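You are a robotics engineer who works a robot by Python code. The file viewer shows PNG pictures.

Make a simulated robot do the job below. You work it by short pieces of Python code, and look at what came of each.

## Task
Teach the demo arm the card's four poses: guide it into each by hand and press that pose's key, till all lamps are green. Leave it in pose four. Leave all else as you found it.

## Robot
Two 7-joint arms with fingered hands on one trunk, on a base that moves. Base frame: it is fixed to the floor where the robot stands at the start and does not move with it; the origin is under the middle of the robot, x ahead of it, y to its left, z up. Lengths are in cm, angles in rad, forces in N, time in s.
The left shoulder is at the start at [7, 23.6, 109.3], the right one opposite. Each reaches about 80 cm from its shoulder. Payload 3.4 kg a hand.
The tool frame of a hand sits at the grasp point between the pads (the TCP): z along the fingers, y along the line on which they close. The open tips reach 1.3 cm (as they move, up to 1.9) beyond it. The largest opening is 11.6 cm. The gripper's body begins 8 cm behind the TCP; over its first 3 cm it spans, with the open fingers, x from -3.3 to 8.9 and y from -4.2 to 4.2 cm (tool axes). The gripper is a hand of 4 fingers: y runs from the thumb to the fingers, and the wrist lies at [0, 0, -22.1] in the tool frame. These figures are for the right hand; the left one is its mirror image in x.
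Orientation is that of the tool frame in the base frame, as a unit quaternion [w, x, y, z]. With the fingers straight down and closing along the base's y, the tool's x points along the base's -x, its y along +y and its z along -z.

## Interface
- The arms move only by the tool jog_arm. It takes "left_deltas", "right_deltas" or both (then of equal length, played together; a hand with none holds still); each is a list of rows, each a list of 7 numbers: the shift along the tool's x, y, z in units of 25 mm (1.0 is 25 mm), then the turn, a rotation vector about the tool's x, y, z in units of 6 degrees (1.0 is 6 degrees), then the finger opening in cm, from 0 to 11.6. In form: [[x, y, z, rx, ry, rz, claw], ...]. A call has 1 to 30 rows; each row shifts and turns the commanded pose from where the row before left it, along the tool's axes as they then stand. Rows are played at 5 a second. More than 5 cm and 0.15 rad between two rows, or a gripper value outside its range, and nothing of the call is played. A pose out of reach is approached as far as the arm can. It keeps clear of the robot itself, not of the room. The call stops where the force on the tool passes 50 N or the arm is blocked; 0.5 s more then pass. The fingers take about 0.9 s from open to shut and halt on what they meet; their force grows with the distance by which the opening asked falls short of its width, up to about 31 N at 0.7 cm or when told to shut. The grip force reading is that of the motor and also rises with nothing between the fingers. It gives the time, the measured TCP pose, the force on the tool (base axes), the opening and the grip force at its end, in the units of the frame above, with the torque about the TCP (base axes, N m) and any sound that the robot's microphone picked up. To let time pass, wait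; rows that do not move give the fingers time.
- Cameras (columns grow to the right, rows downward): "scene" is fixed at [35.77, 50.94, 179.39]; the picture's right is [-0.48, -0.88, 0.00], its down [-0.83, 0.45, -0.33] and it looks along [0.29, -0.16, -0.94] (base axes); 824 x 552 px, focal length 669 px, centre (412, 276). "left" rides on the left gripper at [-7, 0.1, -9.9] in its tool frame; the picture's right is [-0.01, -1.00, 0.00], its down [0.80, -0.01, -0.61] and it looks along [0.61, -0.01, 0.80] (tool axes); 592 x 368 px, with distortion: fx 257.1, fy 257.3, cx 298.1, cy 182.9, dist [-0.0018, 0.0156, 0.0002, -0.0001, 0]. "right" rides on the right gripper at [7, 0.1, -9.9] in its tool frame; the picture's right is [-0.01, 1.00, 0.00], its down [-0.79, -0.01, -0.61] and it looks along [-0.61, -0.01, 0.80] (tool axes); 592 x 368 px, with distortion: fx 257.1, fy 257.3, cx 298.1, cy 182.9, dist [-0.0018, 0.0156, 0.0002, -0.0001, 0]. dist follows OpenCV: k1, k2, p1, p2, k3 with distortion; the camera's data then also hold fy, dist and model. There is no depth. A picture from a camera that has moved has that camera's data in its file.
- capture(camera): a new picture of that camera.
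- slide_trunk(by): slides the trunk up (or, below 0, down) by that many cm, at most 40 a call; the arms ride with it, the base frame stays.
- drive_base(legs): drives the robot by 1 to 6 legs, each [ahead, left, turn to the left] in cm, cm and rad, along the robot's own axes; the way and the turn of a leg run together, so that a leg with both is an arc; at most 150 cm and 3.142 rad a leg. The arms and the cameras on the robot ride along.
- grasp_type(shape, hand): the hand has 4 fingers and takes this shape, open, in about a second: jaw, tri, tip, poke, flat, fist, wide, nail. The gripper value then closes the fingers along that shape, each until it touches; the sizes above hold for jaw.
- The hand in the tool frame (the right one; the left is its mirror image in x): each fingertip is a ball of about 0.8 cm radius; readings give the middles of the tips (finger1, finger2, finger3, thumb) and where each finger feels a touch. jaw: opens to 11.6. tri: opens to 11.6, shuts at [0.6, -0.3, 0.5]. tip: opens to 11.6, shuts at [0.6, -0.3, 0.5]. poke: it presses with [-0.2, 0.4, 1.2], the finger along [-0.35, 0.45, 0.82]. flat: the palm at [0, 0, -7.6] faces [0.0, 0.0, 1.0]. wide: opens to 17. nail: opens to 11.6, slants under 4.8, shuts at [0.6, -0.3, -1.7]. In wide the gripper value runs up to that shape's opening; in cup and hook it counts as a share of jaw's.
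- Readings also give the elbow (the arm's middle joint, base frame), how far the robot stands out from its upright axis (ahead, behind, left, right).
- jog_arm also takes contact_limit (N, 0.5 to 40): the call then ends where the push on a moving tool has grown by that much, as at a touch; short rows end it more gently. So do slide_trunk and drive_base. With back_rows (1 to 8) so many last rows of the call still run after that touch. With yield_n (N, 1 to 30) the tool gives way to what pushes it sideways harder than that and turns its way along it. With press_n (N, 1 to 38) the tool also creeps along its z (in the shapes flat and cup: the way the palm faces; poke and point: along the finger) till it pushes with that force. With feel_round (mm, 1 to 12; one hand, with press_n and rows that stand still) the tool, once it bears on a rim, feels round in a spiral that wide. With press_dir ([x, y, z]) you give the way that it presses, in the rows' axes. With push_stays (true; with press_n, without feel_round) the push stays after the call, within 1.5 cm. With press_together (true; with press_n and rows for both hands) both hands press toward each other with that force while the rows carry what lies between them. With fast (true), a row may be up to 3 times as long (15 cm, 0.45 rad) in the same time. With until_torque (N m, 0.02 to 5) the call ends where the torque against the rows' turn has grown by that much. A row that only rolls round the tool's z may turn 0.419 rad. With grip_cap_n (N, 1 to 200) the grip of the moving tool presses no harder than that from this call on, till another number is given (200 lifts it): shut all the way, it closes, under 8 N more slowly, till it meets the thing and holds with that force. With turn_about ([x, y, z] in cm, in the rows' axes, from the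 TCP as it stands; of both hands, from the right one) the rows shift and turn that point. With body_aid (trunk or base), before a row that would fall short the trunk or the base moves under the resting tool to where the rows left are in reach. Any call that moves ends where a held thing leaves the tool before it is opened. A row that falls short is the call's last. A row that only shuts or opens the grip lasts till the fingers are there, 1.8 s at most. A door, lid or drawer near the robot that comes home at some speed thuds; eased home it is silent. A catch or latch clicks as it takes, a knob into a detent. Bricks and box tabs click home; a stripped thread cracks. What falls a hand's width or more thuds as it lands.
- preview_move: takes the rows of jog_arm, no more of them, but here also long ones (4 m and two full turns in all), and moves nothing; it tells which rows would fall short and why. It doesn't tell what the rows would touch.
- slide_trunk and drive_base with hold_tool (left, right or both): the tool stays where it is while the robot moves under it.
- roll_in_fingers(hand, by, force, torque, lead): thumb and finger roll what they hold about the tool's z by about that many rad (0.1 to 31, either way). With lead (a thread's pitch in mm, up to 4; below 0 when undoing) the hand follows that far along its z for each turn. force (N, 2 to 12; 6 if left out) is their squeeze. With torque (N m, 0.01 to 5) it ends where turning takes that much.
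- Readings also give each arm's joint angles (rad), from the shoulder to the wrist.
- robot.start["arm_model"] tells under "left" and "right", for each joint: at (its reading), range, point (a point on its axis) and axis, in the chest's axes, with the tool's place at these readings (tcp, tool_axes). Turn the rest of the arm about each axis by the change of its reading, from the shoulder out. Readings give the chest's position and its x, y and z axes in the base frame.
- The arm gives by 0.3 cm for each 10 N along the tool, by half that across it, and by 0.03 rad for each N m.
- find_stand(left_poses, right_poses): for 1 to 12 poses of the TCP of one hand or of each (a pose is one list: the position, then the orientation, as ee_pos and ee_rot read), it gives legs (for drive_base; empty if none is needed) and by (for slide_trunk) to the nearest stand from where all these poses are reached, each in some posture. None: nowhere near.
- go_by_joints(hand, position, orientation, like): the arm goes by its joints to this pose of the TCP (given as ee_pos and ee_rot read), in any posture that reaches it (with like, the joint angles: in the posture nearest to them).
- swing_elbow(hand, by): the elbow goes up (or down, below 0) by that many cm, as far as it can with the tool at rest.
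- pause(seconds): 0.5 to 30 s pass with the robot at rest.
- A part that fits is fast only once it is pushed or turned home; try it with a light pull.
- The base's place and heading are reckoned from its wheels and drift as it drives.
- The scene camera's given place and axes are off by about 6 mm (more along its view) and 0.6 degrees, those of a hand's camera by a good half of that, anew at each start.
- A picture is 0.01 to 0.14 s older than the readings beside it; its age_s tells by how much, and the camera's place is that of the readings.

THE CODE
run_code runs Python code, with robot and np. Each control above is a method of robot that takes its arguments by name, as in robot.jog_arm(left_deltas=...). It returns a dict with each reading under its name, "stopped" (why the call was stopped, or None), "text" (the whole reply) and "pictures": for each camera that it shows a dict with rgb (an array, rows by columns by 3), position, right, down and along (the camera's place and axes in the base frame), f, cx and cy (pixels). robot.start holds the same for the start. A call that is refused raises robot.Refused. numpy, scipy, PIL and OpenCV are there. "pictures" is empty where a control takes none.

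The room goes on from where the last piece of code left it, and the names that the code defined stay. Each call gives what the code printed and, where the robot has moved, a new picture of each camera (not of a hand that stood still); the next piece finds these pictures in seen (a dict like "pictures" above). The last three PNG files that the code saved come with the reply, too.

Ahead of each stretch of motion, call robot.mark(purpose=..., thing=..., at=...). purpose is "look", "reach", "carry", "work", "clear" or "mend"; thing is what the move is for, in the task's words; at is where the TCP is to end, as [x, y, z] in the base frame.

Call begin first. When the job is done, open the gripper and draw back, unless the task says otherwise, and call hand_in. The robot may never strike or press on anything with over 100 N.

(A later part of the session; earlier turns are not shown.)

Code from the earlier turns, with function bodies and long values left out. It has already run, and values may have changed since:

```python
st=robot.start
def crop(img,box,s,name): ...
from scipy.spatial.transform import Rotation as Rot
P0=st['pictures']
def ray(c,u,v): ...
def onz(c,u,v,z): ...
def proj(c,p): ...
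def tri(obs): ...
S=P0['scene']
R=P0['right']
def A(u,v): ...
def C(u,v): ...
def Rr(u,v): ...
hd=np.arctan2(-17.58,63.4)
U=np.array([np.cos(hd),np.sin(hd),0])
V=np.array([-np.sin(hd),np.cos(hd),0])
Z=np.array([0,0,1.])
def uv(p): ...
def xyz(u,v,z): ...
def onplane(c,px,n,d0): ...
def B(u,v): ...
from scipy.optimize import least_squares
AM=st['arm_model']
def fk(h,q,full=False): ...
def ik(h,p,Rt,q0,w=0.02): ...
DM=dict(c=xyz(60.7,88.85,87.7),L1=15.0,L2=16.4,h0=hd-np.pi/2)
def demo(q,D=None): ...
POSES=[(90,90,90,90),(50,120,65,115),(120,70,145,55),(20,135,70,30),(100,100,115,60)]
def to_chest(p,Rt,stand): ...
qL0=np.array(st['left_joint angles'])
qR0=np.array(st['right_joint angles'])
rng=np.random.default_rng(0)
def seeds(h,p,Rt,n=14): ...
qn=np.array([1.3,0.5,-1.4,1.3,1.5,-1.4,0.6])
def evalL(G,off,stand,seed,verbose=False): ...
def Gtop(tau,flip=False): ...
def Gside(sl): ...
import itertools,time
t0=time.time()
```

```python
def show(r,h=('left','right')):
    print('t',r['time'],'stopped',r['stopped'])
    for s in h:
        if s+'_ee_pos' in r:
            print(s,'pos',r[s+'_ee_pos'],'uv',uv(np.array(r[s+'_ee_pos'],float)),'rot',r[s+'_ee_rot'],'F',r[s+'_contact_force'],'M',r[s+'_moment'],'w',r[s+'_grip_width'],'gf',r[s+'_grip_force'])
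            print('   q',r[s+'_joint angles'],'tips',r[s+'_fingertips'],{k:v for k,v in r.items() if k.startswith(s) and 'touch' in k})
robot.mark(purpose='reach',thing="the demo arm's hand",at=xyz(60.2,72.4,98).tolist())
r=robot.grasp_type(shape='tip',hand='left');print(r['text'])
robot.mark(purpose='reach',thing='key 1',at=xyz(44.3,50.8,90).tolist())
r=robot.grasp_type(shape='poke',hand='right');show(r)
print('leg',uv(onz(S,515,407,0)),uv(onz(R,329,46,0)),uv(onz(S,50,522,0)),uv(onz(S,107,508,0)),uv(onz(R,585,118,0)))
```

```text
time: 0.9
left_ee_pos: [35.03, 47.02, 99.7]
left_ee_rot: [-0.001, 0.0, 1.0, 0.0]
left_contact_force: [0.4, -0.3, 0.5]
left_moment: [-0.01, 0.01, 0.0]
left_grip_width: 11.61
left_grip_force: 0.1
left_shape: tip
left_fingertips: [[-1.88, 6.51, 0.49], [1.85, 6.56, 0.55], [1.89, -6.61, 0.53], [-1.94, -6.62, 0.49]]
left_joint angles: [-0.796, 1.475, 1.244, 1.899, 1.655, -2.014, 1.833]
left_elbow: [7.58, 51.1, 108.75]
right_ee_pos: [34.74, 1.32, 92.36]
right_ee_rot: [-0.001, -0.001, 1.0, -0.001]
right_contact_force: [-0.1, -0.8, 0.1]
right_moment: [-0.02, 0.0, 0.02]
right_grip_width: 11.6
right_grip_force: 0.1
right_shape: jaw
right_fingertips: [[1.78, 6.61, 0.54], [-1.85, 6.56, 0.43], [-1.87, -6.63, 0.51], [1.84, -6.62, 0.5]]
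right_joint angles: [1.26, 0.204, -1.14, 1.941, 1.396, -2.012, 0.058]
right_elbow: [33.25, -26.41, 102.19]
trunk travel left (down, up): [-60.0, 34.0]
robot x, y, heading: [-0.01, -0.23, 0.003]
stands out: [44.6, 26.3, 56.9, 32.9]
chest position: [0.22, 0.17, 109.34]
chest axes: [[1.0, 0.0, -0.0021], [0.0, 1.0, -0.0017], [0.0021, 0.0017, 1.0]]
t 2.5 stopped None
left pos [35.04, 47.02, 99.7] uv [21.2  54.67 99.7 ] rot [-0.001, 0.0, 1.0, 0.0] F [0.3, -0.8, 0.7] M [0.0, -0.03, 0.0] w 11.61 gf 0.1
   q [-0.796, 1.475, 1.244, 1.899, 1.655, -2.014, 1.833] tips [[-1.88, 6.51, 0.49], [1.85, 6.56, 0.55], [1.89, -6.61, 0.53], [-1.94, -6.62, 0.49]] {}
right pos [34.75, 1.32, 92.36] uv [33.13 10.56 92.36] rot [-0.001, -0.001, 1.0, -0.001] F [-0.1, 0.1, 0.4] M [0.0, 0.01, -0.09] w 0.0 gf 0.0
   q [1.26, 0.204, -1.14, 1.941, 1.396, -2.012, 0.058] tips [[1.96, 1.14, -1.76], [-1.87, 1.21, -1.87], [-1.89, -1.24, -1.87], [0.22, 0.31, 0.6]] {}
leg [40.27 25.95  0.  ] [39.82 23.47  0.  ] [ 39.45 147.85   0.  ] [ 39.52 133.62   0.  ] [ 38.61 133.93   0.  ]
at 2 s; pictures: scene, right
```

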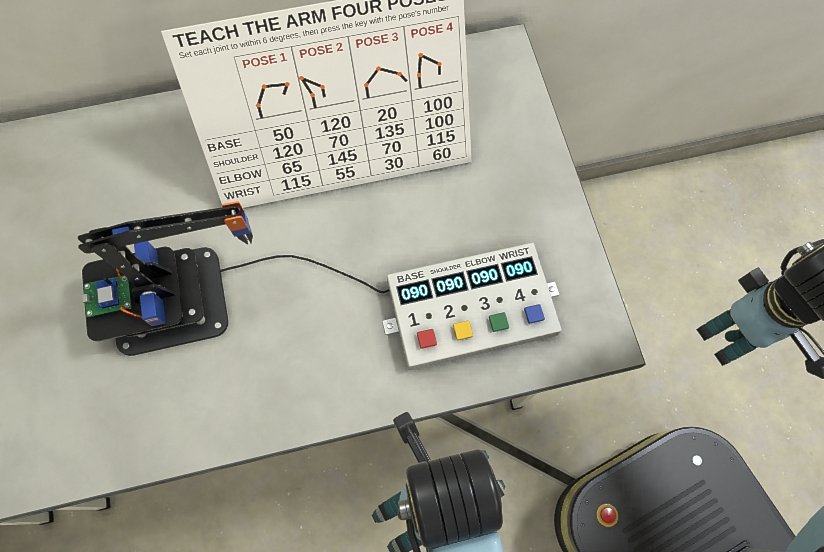

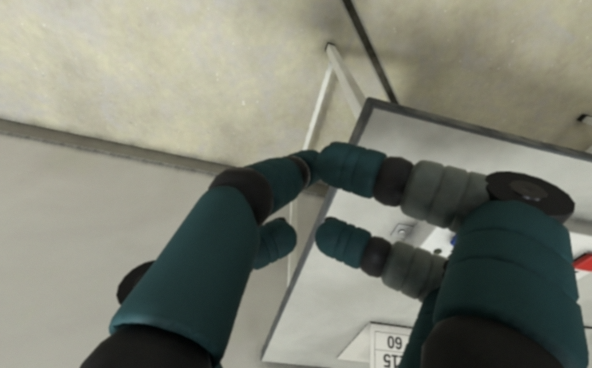

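```python
def rodr(ax,a):
    K=np.array([[0,-ax[2],ax[1]],[ax[2],0,-ax[0]],[-ax[1],ax[0],0]]);return np.eye(3)+np.sin(a)*K+(1-np.cos(a))*K@K
MM={h:(np.array(AM[h]['axis'])/np.linalg.norm(AM[h]['axis'],axis=1)[:,None],np.array(AM[h]['point']),np.array(AM[h]['at']),np.array(AM[h]['tcp']),Rot.from_matrix(np.array(AM[h]['tool_axes']).T).as_matrix(),np.array(AM[h]['range'])) for h in AM}
def fkj(h,q):
    ax,pt,at,tcp,T,rg=MM[h];Rm=np.eye(3);t=np.zeros(3);P=np.zeros((7,3));Aa=np.zeros((7,3))
    for i in range(7):
        P[i]=Rm@pt[i]+t;Aa[i]=Rm@ax[i];r=rodr(ax[i],q[i]-at[i]);t=Rm@(pt[i]-r@pt[i])+t;Rm=Rm@r
    p=Rm@tcp+t
    return p,Rm@T,np.r_[np.cross(Aa,p-P).T,20*Aa.T],P
def ik2(h,p,Rt,q0,n=25,k=0.05):
    rg=MM[h][5];mid=rg.mean(1);half=(rg[:,1]-rg[:,0])/2;q=q0.copy()
    for i in range(n):
        pp,RR,J,P=fkj(h,q);e=np.r_[p-pp,20*Rot.from_matrix(Rt@RR.T).as_rotvec()]
        Ji=J.T@np.linalg.inv(J@J.T+0.5*np.eye(6));dq=Ji@e+(np.eye(7)-Ji@J)@(-k*((q-mid)/half)**3*(i<n-3))
        dq*=min(1,0.3/(np.abs(dq).max()+1e-9));q=np.clip(q+dq,rg[:,0],rg[:,1])
    return q,np.linalg.norm(e),np.min(np.minimum(q-rg[:,0],rg[:,1]-q))
def pathL(G,off,stand,seed,verbose=False,N=5):
    res=[];q=seed.copy()
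    for j,(a,b) in enumerate(zip(POSES[:-1],POSES[1:])):
        for s in np.linspace(0,1,N+1)[(j>0):]:
            P=np.array(a)*(1-s)+np.array(b)*s
            w_,R_,e_=demo(P);p,Rt=to_chest(w_+R_@off,R_@G,stand)
            q,err,mg=ik2('left',p,Rt,q,n=40 if (j==0 and s==0) else 10);res.append(np.r_[mg-err,q])
            if verbose and (s in(0,1) or verbose>1): print(P,q,round(err,2),round(mg,2),fkj('left',q)[3][3])
    return np.array(res)
qs=np.array([0.,0.39,-0.57,1.65,1.58,0.6,0.34])
def Rkey(a,yaw=0):
    a=np.radians(a);z=U*np.sin(a)-Z*np.cos(a);Rm=np.stack([np.cross(V,z),V,z],1)
    return Rot.from_euler('z',np.radians(yaw)).as_matrix()@Rm
for sl in (0,12):
    out=[]
    for stand in itertools.product((0,4),(50,58,66),(0,),(118,126,134)):
        res=pathL(Gside(sl),np.array([0,0,3.])+Gside(sl)@np.array([1.9,0,-.5]),stand,qs)
        mr=min(ik2('right',*to_chest(xyz(44.3,v,84),Rkey(28),stand),qR0,40)[2] for v in (51,34))
        print(sl,stand,'margin',round(res[:,0].min(),2),'min|q6|',round(np.abs(res[:,6]).min(),2),'maxstep',round(np.abs(np.diff(res[:,1:],axis=0)).max(),2),'right',round(mr,2))
```

```text
0 (0, 50, 0, 118) margin 0.03 min|q6| 0.01 maxstep 0.61 right 0.33
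0 (0, 50, 0, 126) margin 0.32 min|q6| 0.25 maxstep 0.61 right 0.51
0 (0, 50, 0, 134) margin -126.63 min|q6| 0.48 maxstep 1.35 right 0.6
0 (0, 58, 0, 118) margin 0.1 min|q6| 0.0 maxstep 0.71 right 0.29
0 (0, 58, 0, 126) margin 0.34 min|q6| 0.25 maxstep 0.6 right 0.47
0 (0, 58, 0, 134) margin -3.19 min|q6| 0.49 maxstep 0.53 right 0.73
0 (0, 66, 0, 118) margin 0.04 min|q6| 0.05 maxstep 0.7 right 0.33
0 (0, 66, 0, 126) margin 0.15 min|q6| 0.25 maxstep 0.65 right 0.52
0 (0, 66, 0, 134) margin -137.23 min|q6| 0.49 maxstep 1.28 right 0.77
0 (4, 50, 0, 118) margin -0.64 min|q6| 0.01 maxstep 0.96 right 0.19
0 (4, 50, 0, 126) margin 0.4 min|q6| 0.34 maxstep 0.59 right 0.39
0 (4, 50, 0, 134) margin 0.13 min|q6| 0.53 maxstep 0.72 right 0.64
0 (4, 58, 0, 118) margin 0.19 min|q6| 0.06 maxstep 0.92 right 0.15
0 (4, 58, 0, 126) margin 0.39 min|q6| 0.34 maxstep 0.59 right 0.35
0 (4, 58, 0, 134) margin -0.99 min|q6| 0.53 maxstep 0.52 right 0.61
0 (4, 66, 0, 118) margin 0.25 min|q6| 0.18 maxstep 1.09 right 0.19
0 (4, 66, 0, 126) margin 0.24 min|q6| 0.32 maxstep 0.64 right 0.39
0 (4, 66, 0, 134) margin -144.62 min|q6| 0.53 maxstep 1.25 right 0.65
12 (0, 50, 0, 118) margin -0.18 min|q6| 0.1 maxstep 0.86 right 0.33
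12 (0, 50, 0, 126) margin -0.06 min|q6| 0.04 maxstep 0.89 right 0.51
12 (0, 50, 0, 134) margin 0.33 min|q6| 0.16 maxstep 0.68 right 0.6
12 (0, 58, 0, 118) margin 0.03 min|q6| 0.04 maxstep 0.63 right 0.29
12 (0, 58, 0, 126) margin 0.34 min|q6| 0.07 maxstep 0.65 right 0.47
12 (0, 58, 0, 134) margin 0.22 min|q6| 0.15 maxstep 0.73 right 0.73
12 (0, 66, 0, 118) margin 0.08 min|q6| 0.14 maxstep 0.61 right 0.33
12 (0, 66, 0, 126) margin 0.28 min|q6| 0.1 maxstep 0.56 right 0.52
12 (0, 66, 0, 134) margin -141.14 min|q6| 0.15 maxstep 1.5 right 0.77
12 (4, 50, 0, 118) margin -1.44 min|q6| 0.13 maxstep 0.85 right 0.19
12 (4, 50, 0, 126) margin -0.94 min|q6| 0.07 maxstep 0.84 right 0.39
12 (4, 50, 0, 134) margin 0.38 min|q6| 0.24 maxstep 0.68 right 0.64
12 (4, 58, 0, 118) margin 0.1 min|q6| 0.08 maxstep 0.64 right 0.15
12 (4, 58, 0, 126) margin -8.04 min|q6| 0.05 maxstep 0.62 right 0.35
12 (4, 58, 0, 134) margin 0.32 min|q6| 0.24 maxstep 0.7 right 0.61
12 (4, 66, 0, 118) margin 0.1 min|q6| 0.14 maxstep 0.61 right 0.19
12 (4, 66, 0, 126) margin 0.32 min|q6| 0.11 maxstep 0.56 right 0.39
12 (4, 66, 0, 134) margin 0.17 min|q6| 0.3 maxstep 0.69 right 0.65
at 2 s; pictures: none, as the robot has not moved
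```

```python
L0=P0['left']
print('foot',onz(L0,213,192,0),uv(onz(L0,213,192,0)))
for p in [(280,224),(349,238),(260,277),(320,287)]: print(uv(onz(L0,*p,0)))
for z in (80,81,82,83,84,85):
    print(z,'turn plate near',uv(onz(S,*A(400,764),z)),'far',uv(onz(S,*A(510,338),z)),'front',uv(onz(S,*A(592,520),z)),'| mid plate screws',uv(onz(S,*A(622,383),z)),uv(onz(S,*A(659,660),z)),uv(onz(S,*A(700,520),z)))
for z in (82,83,84): print('bracket tips',uv(onz(S,*A(570,573),z)),uv(onz(S,*A(558,464),z)))
crop(L0['rgb'],(0,0,592,368),2.4,'a.png')
for sl in (0,10,20):
  for stand in [(6,54,0,130),(6,56,0,133)]:
    res=pathL(Gside(sl),np.array([0,0,3.])+Gside(sl)@np.array([1.9,0,-.5]),stand,qs,verbose=True)
    print(sl,stand,'margin',round(res[:,0].min(),2),'min|q6|',round(np.abs(res[:,6]).min(),2),'maxstep',round(np.abs(np.diff(res[:,1:],axis=0)).max(),2))
```

```text
foot [-48.64  93.03   0.  ] [-71.73  76.65   0.  ]
[-86.2   35.15   0.  ]
[-86.55 -10.52   0.  ]
[-145.37   36.16    0.  ]
[-145.97  -11.3     0.  ]
80 turn plate near [55.64 93.27 80.  ] far [68.93 88.48 80.  ] front [62.18 86.64 80.  ] | mid plate screws [66.57 85.18 80.  ] [57.14 85.15 80.  ] [61.41 83.34 80.  ]
81 turn plate near [55.29 92.92 81.  ] far [68.45 88.18 81.  ] front [61.77 86.36 81.  ] | mid plate screws [66.11 84.91 81.  ] [56.77 84.88 81.  ] [61.   83.09 81.  ]
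82 turn plate near [54.94 92.57 82.  ] far [67.97 87.88 82.  ] front [61.35 86.08 82.  ] | mid plate screws [65.65 84.64 82.  ] [56.41 84.62 82.  ] [60.59 82.84 82.  ]
83 turn plate near [54.59 92.22 83.  ] far [67.48 87.58 83.  ] front [60.94 85.79 83.  ] | mid plate screws [65.19 84.38 83.  ] [56.04 84.35 83.  ] [60.18 82.59 83.  ]
84 turn plate near [54.24 91.87 84.  ] far [67.   87.28 84.  ] front [60.52 85.51 84.  ] | mid plate screws [64.73 84.11 84.  ] [55.68 84.08 84.  ] [59.78 82.35 84.  ]
85 turn plate near [53.89 91.53 85.  ] far [66.51 86.98 85.  ] front [60.1  85.23 85.  ] | mid plate screws [64.27 83.84 85.  ] [55.31 83.82 85.  ] [59.37 82.1  85.  ]
bracket tips [59.79 86.93 82.  ] [63.42 86.89 82.  ]
bracket tips [59.39 86.64 83.  ] [62.98 86.6  83.  ]
bracket tips [58.99 86.35 84.  ] [62.55 86.31 84.  ]
[90. 90. 90. 90.] [-0.12  0.42 -0.52  1.76  1.67  0.56  0.24] 0.0 0.76 [  6.27  33.29 -25.6 ]
[ 50. 120.  65. 115.] [-0.11  1.13 -0.9   1.82  0.81  0.71  0.94] 0.0 0.7 [  7.04  47.23 -13.71]
[120.  70. 145.  55.] [ 0.2   0.07 -0.43  0.94  1.37  0.95  0.59] 0.0 0.48 [ 14.74  24.31 -26.24]
[ 20. 135.  70.  30.] [ 0.18  1.12 -1.38  1.24  0.25  1.35  2.49] 0.0 0.52 [  9.9   46.84 -14.01]
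[100. 100. 115.  60.] [ 0.05  0.16 -0.51  1.18  1.23  0.72  0.57] 0.0 0.56 [ 10.77  26.34 -26.98]
0 (6, 54, 0, 130) margin 0.48 min|q6| 0.47 maxstep 0.5
[90. 90. 90. 90.] [-0.07  0.37 -0.59  1.62  1.53  0.61  0.37] 0.0 0.77 [  7.32  31.77 -26.13]
[ 50. 120.  65. 115.] [-0.04  1.02 -1.    1.71  0.79  0.72  0.91] 0.0 0.81 [  7.76  45.48 -16.33]
[120.  70. 145.  55.] [ 0.33 -0.01 -0.5   0.62  1.3   1.04  0.77] 0.0 0.39 [ 18.01  21.85 -24.98]
[ 20. 135.  70.  30.] [ 0.23  1.   -1.47  1.11  0.28  1.36  2.45] 0.0 0.55 [ 10.96  44.86 -16.65]
[100. 100. 115.  60.] [ 0.14  0.08 -0.56  0.94  1.13  0.81  0.7 ] 0.0 0.48 [ 12.97  24.08 -26.72]
0 (6, 56, 0, 133) margin 0.39 min|q6| 0.54 maxstep 0.45
[90. 90. 90. 90.] [-0.1   0.49 -0.53  1.9   2.2   0.63 -0.21] 0.0 0.61 [  6.71  35.01 -24.88]
[ 50. 120.  65. 115.] [-0.33  1.15 -0.66  2.    1.07  0.48  0.67] 0.0 0.52 [  4.79  47.73 -12.65]
[120.  70. 145.  55.] [ 0.09  0.02 -0.27  1.19  1.56  0.76  0.25] 0.0 0.42 [ 11.95  23.29 -26.94]
[ 20. 135.  70.  30.] [ 0.27  1.22 -1.42  1.35  0.13  1.22  2.58] 0.0 0.42 [ 10.39  48.14 -11.44]
[100. 100. 115.  60.] [-0.05  0.07 -0.35  1.38  1.53  0.52  0.13] 0.0 0.47 [  8.12  24.48 -27.38]
10 (6, 54, 0, 130) margin 0.42 min|q6| 0.24 maxstep 0.76
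[90. 90. 90. 90.] [-0.11  0.38 -0.54  1.78  2.03  0.58 -0.12] 0.0 0.73 [  6.53  32.22 -25.99]
[ 50. 120.  65. 115.] [-0.22  1.04 -0.79  1.89  1.04  0.49  0.64] 0.0 0.62 [  5.3   46.06 -15.48]
[120.  70. 145.  55.] [ 0.17 -0.   -0.34  0.98  1.48  0.84  0.42] 0.0 0.4 [ 14.04  22.39 -26.43]
[ 20. 135.  70.  30.] [ 0.34  1.1  -1.55  1.24  0.18  1.21  2.52] 0.0 0.48 [ 11.79  46.58 -13.89]
[100. 100. 115.  60.] [ 0.01  0.02 -0.38  1.2   1.34  0.57  0.32] 0.0 0.42 [  9.74  23.03 -27.27]
10 (6, 56, 0, 133) margin 0.4 min|q6| 0.33 maxstep 0.66
[90. 90. 90. 90.] [-0.01  0.59 -0.59  2.    2.6   0.81 -0.44] 0.0 0.26 [  8.93  37.41 -23.51]
[ 50. 120.  65. 115.] [-0.42  1.19 -0.58  2.15  1.71  0.39  0.05] 0.0 0.36 [  4.29  48.25 -11.49]
[120.  70. 145.  55.] [ 0.13  0.21 -0.48  1.36  2.12  0.92 -0.04] 0.0 0.61 [ 12.74  27.88 -26.4 ]
[ 20. 135.  70.  30.] [-0.46  0.89 -0.13  1.45  2.32 -1.31  0.04] 0.0 0.54 [  1.53  44.54 -16.76]
[100. 100. 115.  60.] [ 0.17  0.43 -0.81  1.53  2.28  0.89 -0.09] 0.0 0.58 [ 13.19  33.11 -24.86]
20 (6, 54, 0, 130) margin 0.26 min|q6| 0.18 maxstep 0.68
[90. 90. 90. 90.] [-0.03  0.48 -0.61  1.89  2.48  0.75 -0.41] 0.0 0.38 [  8.45  34.66 -24.98]
[ 50. 120.  65. 115.] [-0.38  1.02 -0.62  2.05  1.63  0.34  0.01] 0.0 0.46 [  3.13  45.9  -15.36]
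[120.  70. 145.  55.] [ 0.15  0.1  -0.44  1.2   1.96  0.86  0.07] 0.0 0.5 [ 13.37  24.93 -26.59]
[ 20. 135.  70.  30.] [-0.38  0.79 -0.18  1.36  2.23 -1.31  0.02] 0.0 0.63 [  2.04  42.49 -19.18]
[100. 100. 115.  60.] [ 0.13  0.28 -0.73  1.37  2.11  0.81 -0.04] 0.0 0.68 [ 12.53  29.25 -26.19]
20 (6, 56, 0, 133) margin 0.38 min|q6| 0.08 maxstep 0.6
at 2 s; pictures: a.png
```

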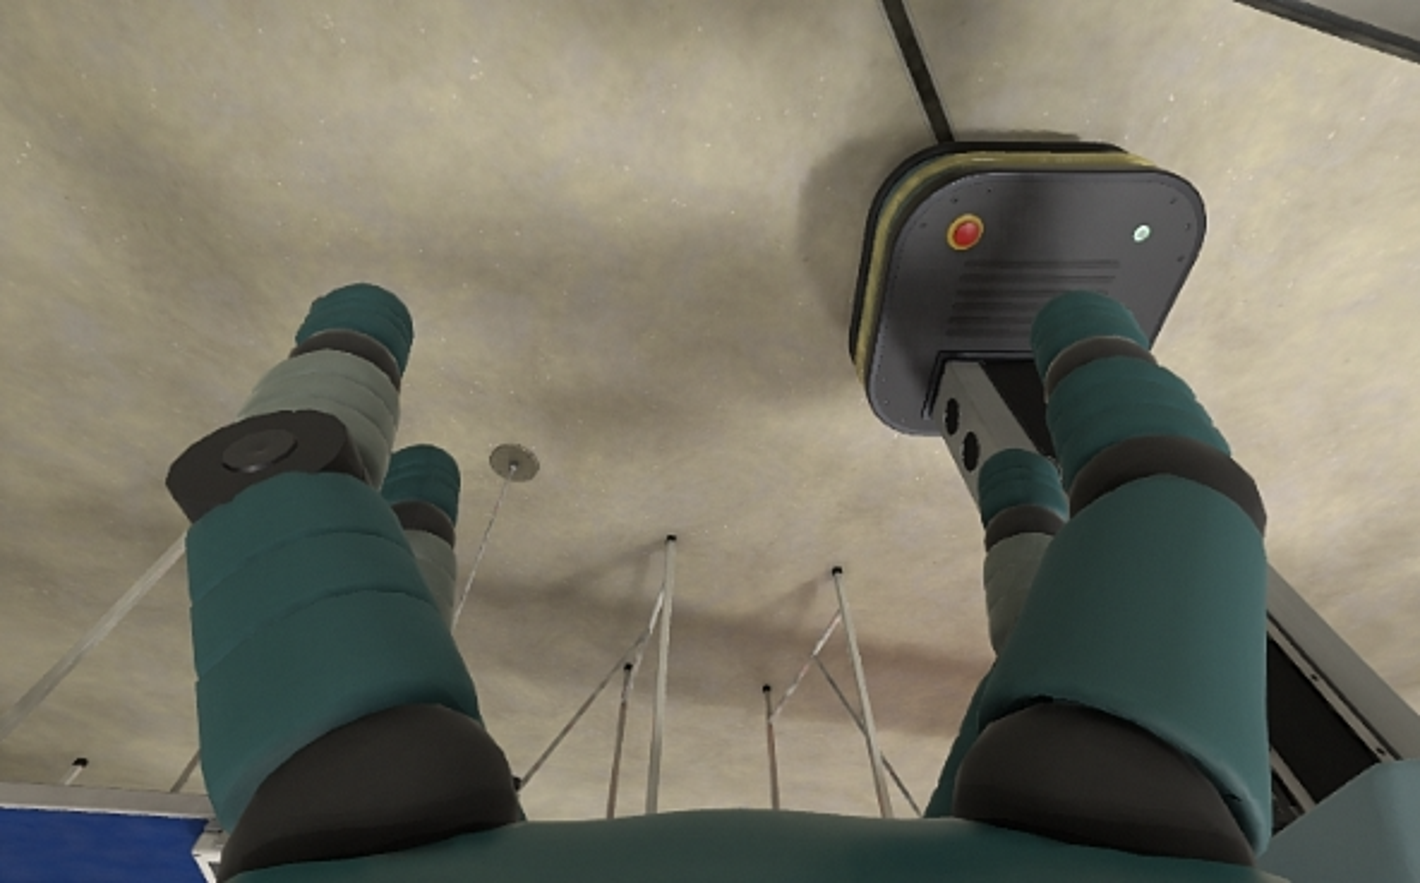

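```python
robot.mark(purpose='reach',thing="the demo arm's hand",at=xyz(60.2,72.4,98).tolist())
r=robot.slide_trunk(by=20.5);print(r['stopped'],r['chest position'])
x0,y0,h0=r['robot x, y, heading'];tg=xyz(6,54,0);th=hd-h0
d=Rot.from_euler('z',-h0-th/2).apply(tg-np.array([x0,y0,0]))/np.sinc(th/2/np.pi)
print(d,th)
r=robot.drive_base(legs=[[float(d[0]),float(d[1]),float(th)]]);show(r)
print(r['robot x, y, heading'],r['chest position'],r['chest axes'],uv(np.array(r['chest position'])))
```

```text
None [0.27, 0.34, 129.76]
[13.33 53.07  0.  ] -0.2734912324381274
t 9.2 stopped None
left pos [65.77, 86.14, 120.24] uv [ 40.36 100.58 120.24] rot [-0.001, 0.128, 0.992, 0.0] F [0.5, 0.7, -0.3] M [0.0, 0.02, -0.01] w 11.61 gf 0.1
   q [-0.836, 1.477, 1.285, 1.899, 1.66, -2.014, 1.836] tips [[-1.88, 6.51, 0.49], [1.85, 6.56, 0.55], [1.89, -6.61, 0.53], [-1.94, -6.62, 0.49]] {}
right pos [53.91, 42.03, 112.91] uv [ 40.72  54.91 112.91] rot [0.0, 0.128, 0.992, -0.001] F [0.4, 0.3, -0.1] M [-0.01, -0.02, -0.02] w 0.0 gf 0.0
   q [1.262, 0.208, -1.141, 1.943, 1.4, -2.011, 0.059] tips [[1.89, 1.21, -2.1], [-1.89, 1.3, -2.11], [-1.93, -1.23, -2.07], [0.13, 0.19, 0.67]] {}
[20.19, 49.84, -0.255] [20.2, 49.88, 129.73] [[0.9672, -0.2541, -0.0016], [0.2541, 0.9672, -0.0004], [0.0016, 0.0, 1.0]] [  6.14  53.46 129.73]
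at 9 s; pictures: scene, right, left
```

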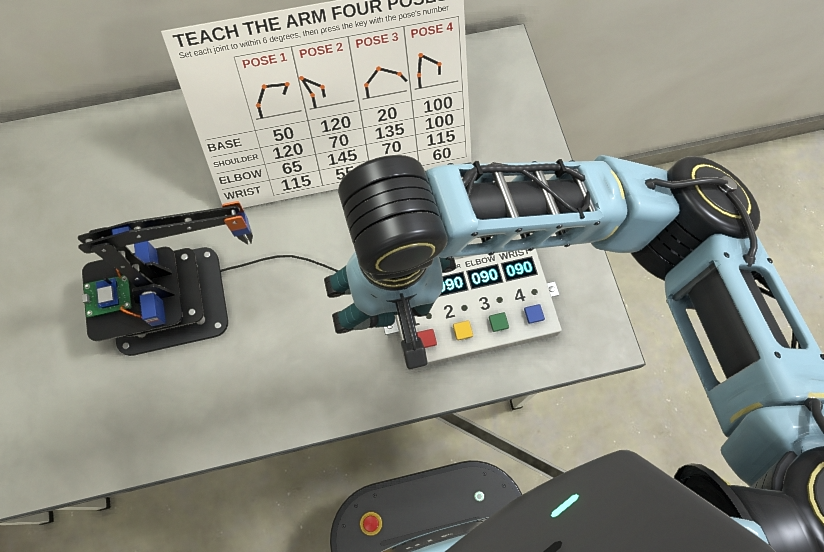

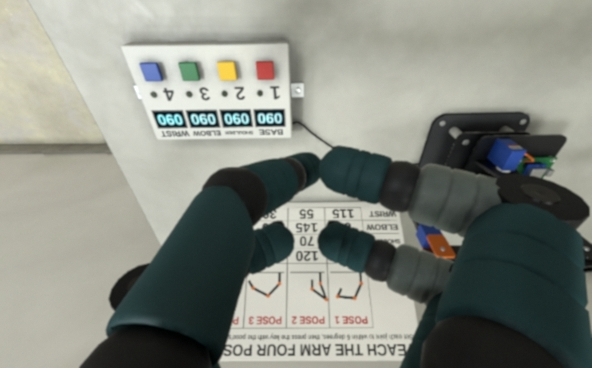

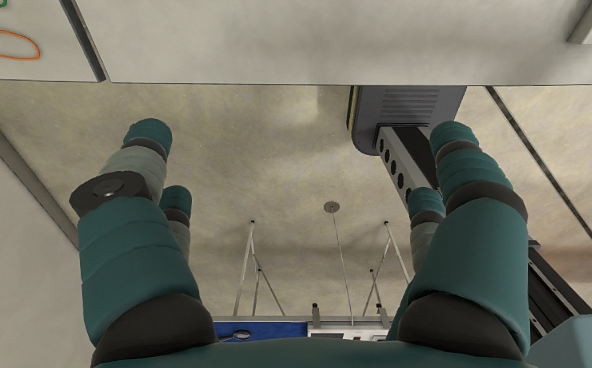

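```python
P1=dict(seen);R1=P1['right'];S1=P1['scene'];L1=P1['left']
print({k:v for k,v in R1.items() if k!='rgb'})
crop(R1['rgb'],(110,30,320,150),6,'a.png')
crop(R1['rgb'],(390,95,592,280),6,'b.png')
crop(S1['rgb'],(310,240,470,380),7,'c.png')
```

```text
{'position': array([ 47.31,  43.81, 122.62]), 'right': array([ 0.26,  0.96, -0.  ]), 'down': array([ 0.77, -0.21,  0.61]), 'along': array([ 0.59, -0.16, -0.8 ]), 'f': 257.1, 'cx': 298.1, 'cy': 182.9, 'fy': 257.3, 'dist': array([-0.  ,  0.02,  0.  , -0.  ,  0.  ]), 'model': 'radial', 'age_s': 0.025}
at 9 s; pictures: a.png, b.png, c.png
```

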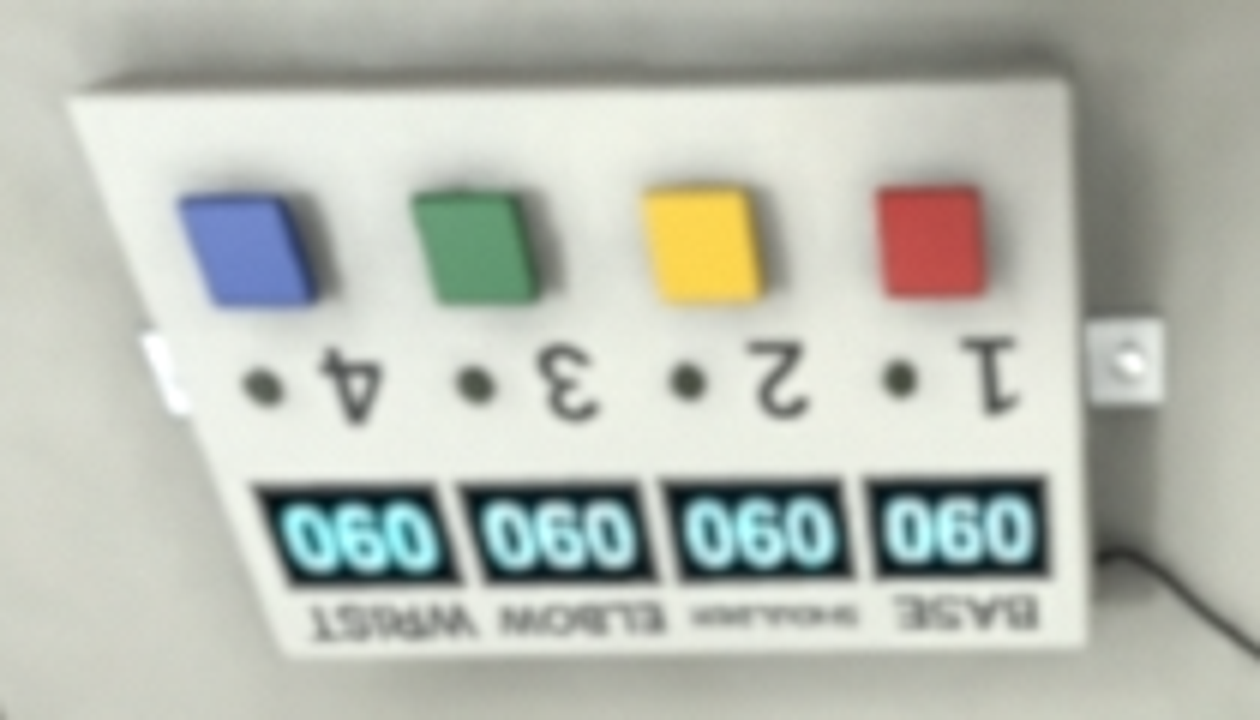

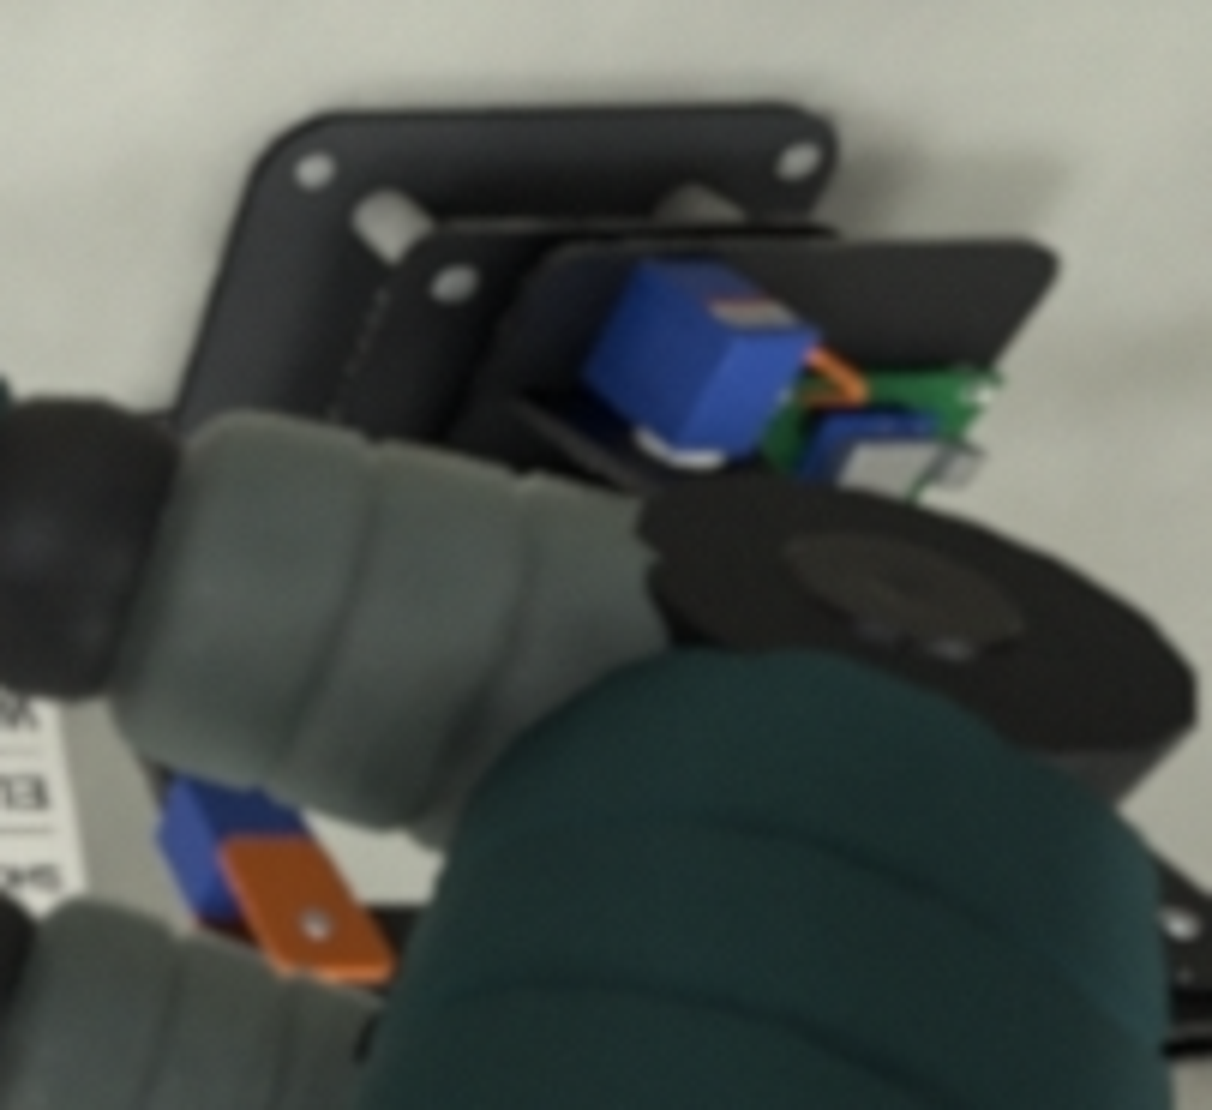

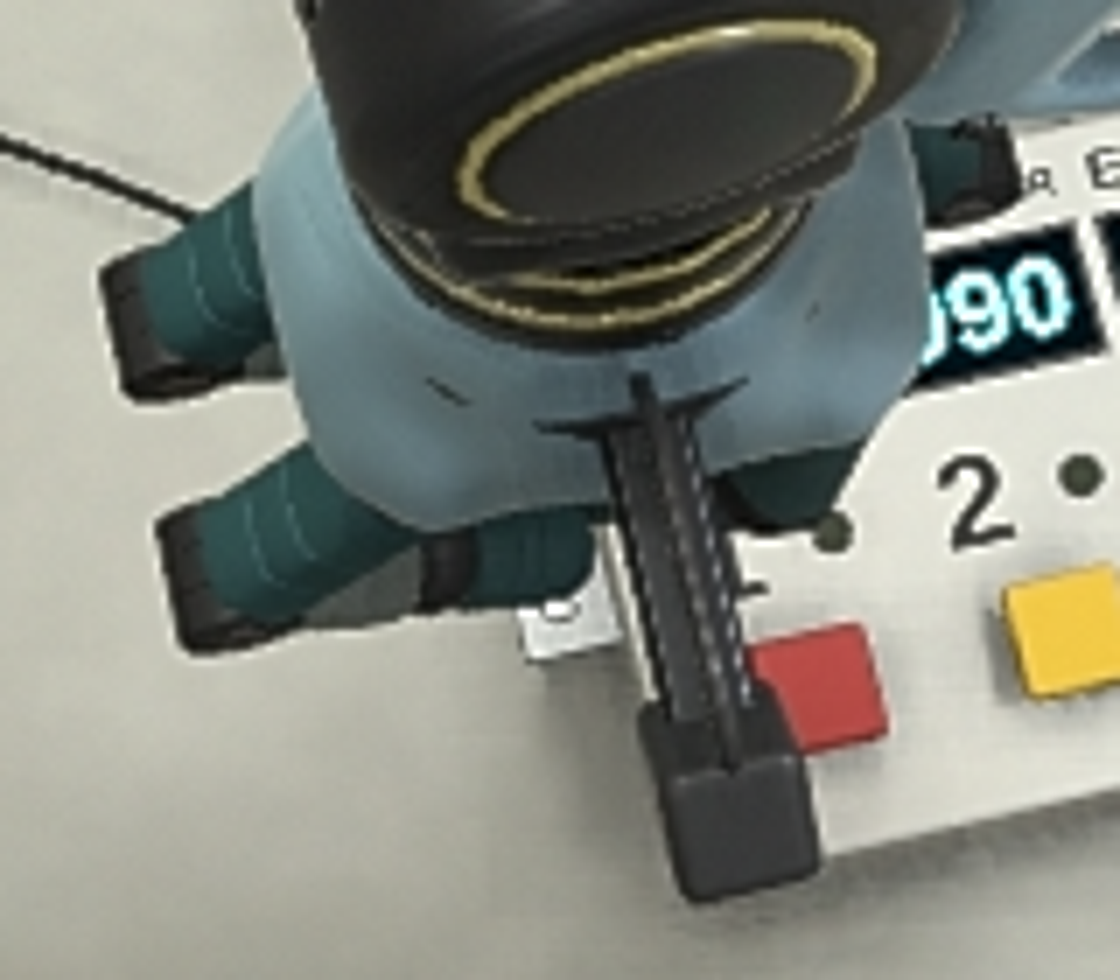

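```python
def mk(x0,y0,s): return lambda u,v:(x0+(u+.5)/s-.5,y0+(v+.5)/s-.5)
Ra=mk(110,30,6);Rb=mk(390,95,6)
pairs=dict(k1=(C(285,541),Ra(931,243)),k2=(C(466,498),Ra(702,245)),k3=(C(645,457),Ra(474,248)),k4=(C(823,416),Ra(246,251)),
 b1=(C(90,226),Ra(1088,645)),b2=(C(820,65),Ra(287,657)),b3=(C(958,503),Ra(68,97)),b4=(C(198,682),Ra(1068,80)),scl=(C(99,480),Ra(1130,362)),
 s2=(A(789,726),Rb(314,171)),s3=(A(329,829),Rb(798,160)),m2=(A(659,660),Rb(453,283)),wr=(A(874,211),Rb(316,924)),fs=(A(394,281),Rb(1182,925)))
for n,(a,b) in pairs.items():
    p,e=tri([(S,*a),(R1,*b)]);z={'k':82,'b':81.1}.get(n[0],78.3)
    print(n,uv(p),e,'| on z',uv(onz(S,*a,z)),uv(onz(R1,*b,z)))
def quat(Rm): x,y,z,w=Rot.from_matrix(Rm).as_quat();return [float(w),float(x),float(y),float(z)]
def mat(q): return Rot.from_quat([q[1],q[2],q[3],q[0]]).as_matrix()
def pose(r,h): return np.array(r[h+'_ee_pos'],float),mat(r[h+'_ee_rot'])
def chest(r): return np.array(r['chest position'],float),np.array(r['chest axes'],float).T
cp,cR=chest(r)
SL=10;G=Gside(SL)
w_,R_,e_=demo(POSES[0]);Rg=R_@G;pg=w_+R_@(np.array([0,0,3.])+G@np.array([1.9,0,-.5]))
ppre=pg-Rg[:,2]*11
qpre,e,m=ik2('left',cR.T@(ppre-cp),cR.T@Rg,qs,40);print(uv(ppre),qpre,e,m)
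qa=np.array(r['left_joint angles'])
for s in np.linspace(0,1,9):
    q=qa*(1-s)+qpre*s;p,RR,J,P=fkj('left',q);print(round(s,2),uv(cp+cR@p),uv(cR@RR[:,2]),'elbow',uv(cp+cR@P[3]),'wrist',uv(cp+cR@P[5]))
```

```text
k1 [ 38.55  52.68 104.66] [0.28, 0.28] | on z [44.29 50.9  82.  ] [43.79 49.91 82.  ]
k2 [42.   46.47 90.62] [0.25, 0.25] | on z [44.33 45.29 82.  ] [43.86 44.22 82.  ]
k3 [42.76 40.82 87.68] [0.19, 0.19] | on z [44.33 39.72 82.  ] [43.97 38.55 82.  ]
k4 [43.16 35.21 86.31] [0.14, 0.14] | on z [44.34 34.12 82.  ] [44.1  32.89 82.  ]
b1 [56.86 53.89 77.93] [0.34, 0.34] | on z [55.7  54.36 81.1 ] [55.27 53.64 81.1 ]
b2 [54.58 31.33 83.74] [0.19, 0.19] | on z [55.69 30.65 81.1 ] [55.79 29.65 81.1 ]
b3 [40.22 31.81 85.02] [0.03, 0.03] | on z [40.99 30.7  81.1 ] [40.91 29.4  81.1 ]
b4 [39.04 54.21 89.91] [0.54, 0.54] | on z [40.91 54.36 81.1 ] [40.32 53.35 81.1 ]
scl [53.99 55.04 58.3 ] [0.22, 0.22] | on z [48.41 55.79 78.3 ] [47.83 54.86 78.3 ]
s2 [54.94 82.42 76.45] [0.36, 0.36] | on z [54.68 81.91 78.3 ] [53.74 81.36 78.3 ]
s3 [54.37 96.57 77.44] [0.56, 0.56] | on z [54.66 96.2  78.3 ] [53.39 95.75 78.3 ]
m2 [56.33 84.9  81.28] [0.34, 0.34] | on z [57.76 85.6  78.3 ] [57.56 87.13 78.3 ]
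wr [ 59.36  72.54 102.45] [0.09, 0.09] | on z [71.53 76.82 78.3 ] [89.67 93.8  78.3 ]
fs [ 56.98  83.91 105.65] [1.67, 1.67] | on z [72.64 92.47 78.3 ] [ 88.96 130.58  78.3 ]
[49.04 72.45 99.83] [-0.47  0.63 -0.5   2.25  2.01  0.73 -0.11] 4.0934872100872525e-07 0.2678187811179633
0.0 [ 40.05 100.47 120.42] [-0.  0. -1.] elbow [ 12.89 104.47 129.33] wrist [ 40.05 100.46 142.56]
0.12 [ 43.54  97.1  113.96] [ 0.15 -0.2  -0.97] elbow [ 11.08 104.27 126.72] wrist [ 40.18 101.56 135.39]
0.25 [ 46.47  92.65 108.91] [ 0.31 -0.39 -0.86] elbow [  9.42 103.67 123.94] wrist [ 39.55 101.4  128.04]
0.38 [ 48.91  87.82 105.59] [ 0.48 -0.54 -0.69] elbow [  7.95 102.65 121.07] wrist [ 38.29  99.71 120.95]
0.5 [ 50.84  83.35 103.81] [ 0.64 -0.59 -0.49] elbow [  6.69 101.22 118.19] wrist [ 36.58  96.44 114.57]
0.62 [ 52.08  79.75 103.  ] [ 0.79 -0.54 -0.29] elbow [  5.68  99.37 115.39] wrist [ 34.56  91.71 109.35]
0.75 [ 52.38  77.05 102.39] [ 0.91 -0.4  -0.15] elbow [  4.92  97.16 112.74] wrist [ 32.31  85.81 105.65]
0.88 [ 51.45  74.83 101.38] [ 0.97 -0.2  -0.11] elbow [  4.43  94.63 110.33] wrist [ 29.88  79.21 103.73]
1.0 [49.05 72.45 99.82] [ 0.98 -0.   -0.17] elbow [  4.18  91.85 108.22] wrist [ 27.24  72.44 103.67]
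at 9 s; pictures: none, as the robot has not moved
```

```python
ppre=pg-Rg[:,2]*12
qpre,e,m=ik2('left',cR.T@(ppre-cp),cR.T@Rg,qs,40);print(uv(ppre),qpre,e,m)
robot.mark(purpose='reach',thing="the demo arm's hand",at=pg.tolist())
r=robot.go_by_joints(hand='left',position=ppre.tolist(),orientation=quat(Rg),like=qpre.tolist());show(r)
```

```text
[ 48.06  72.45 100.  ] [-0.51  0.65 -0.5   2.27  1.98  0.74 -0.09] 3.8208199803900437e-07 0.24286865150548698
t 13.1 stopped None
left pos [65.65, 56.92, 99.85] uv [48.05 72.39 99.85] rot [0.635, 0.103, 0.76, -0.087] F [0.7, 0.6, -0.8] M [-0.01, -0.03, 0.01] w 11.61 gf 0.1
   q [-0.513, 0.646, -0.504, 2.279, 1.986, 0.744, -0.094] tips [[-1.88, 6.51, 0.49], [1.85, 6.56, 0.55], [1.89, -6.61, 0.53], [-1.94, -6.62, 0.49]] {}
right pos [54.09, 42.17, 112.74] uv [ 40.86  55.09 112.74] rot [-0.001, 0.129, 0.992, -0.001] F [0.3, 0.5, -0.6] M [-0.01, 0.01, 0.0] w 0.0 gf 0.0
   q [1.264, 0.202, -1.141, 1.936, 1.398, -2.011, 0.058] tips [[1.89, 1.21, -2.1], [-1.89, 1.3, -2.11], [-1.93, -1.23, -2.07], [0.13, 0.19, 0.67]] {}
at 13 s; pictures: scene, left
```

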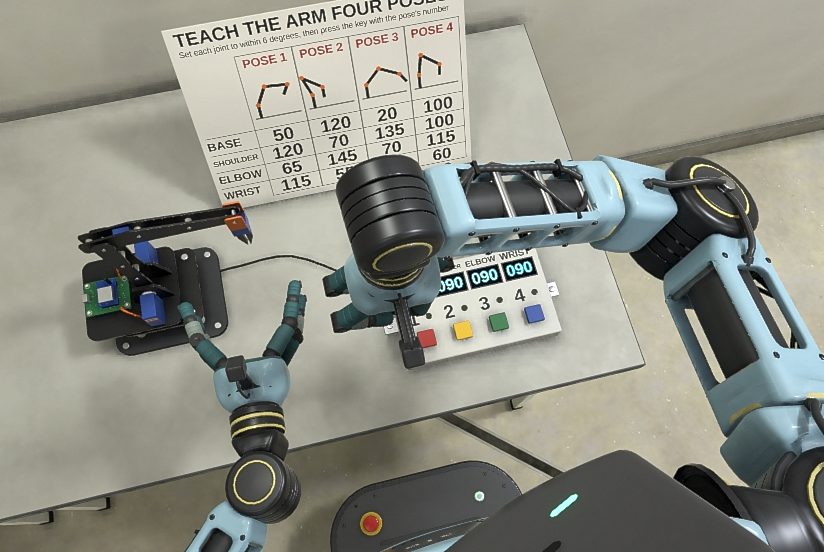

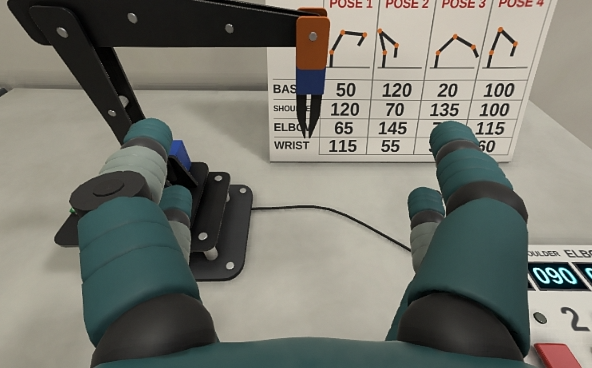

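```python
P2=dict(seen);L2=P2['left'];S2=P2['scene'];r2=r
crop(L2['rgb'],(250,0,370,150),7,'a.png')
crop(L2['rgb'],(0,0,270,290),4,'b.png')
crop(S2['rgb'],(160,190,330,420),5,'c.png')
print({k:v for k,v in L2.items() if k!='rgb'})
```

```text
{'position': array([ 57.62,  59.26, 108.76]), 'right': array([-0.27, -0.96,  0.01]), 'down': array([-0.71,  0.19, -0.67]), 'along': array([ 0.65, -0.19, -0.74]), 'f': 257.1, 'cx': 298.1, 'cy': 182.9, 'fy': 257.3, 'dist': array([-0.  ,  0.02,  0.  , -0.  ,  0.  ]), 'model': 'radial', 'age_s': 0.047}
at 13 s; pictures: a.png, b.png, c.png
```

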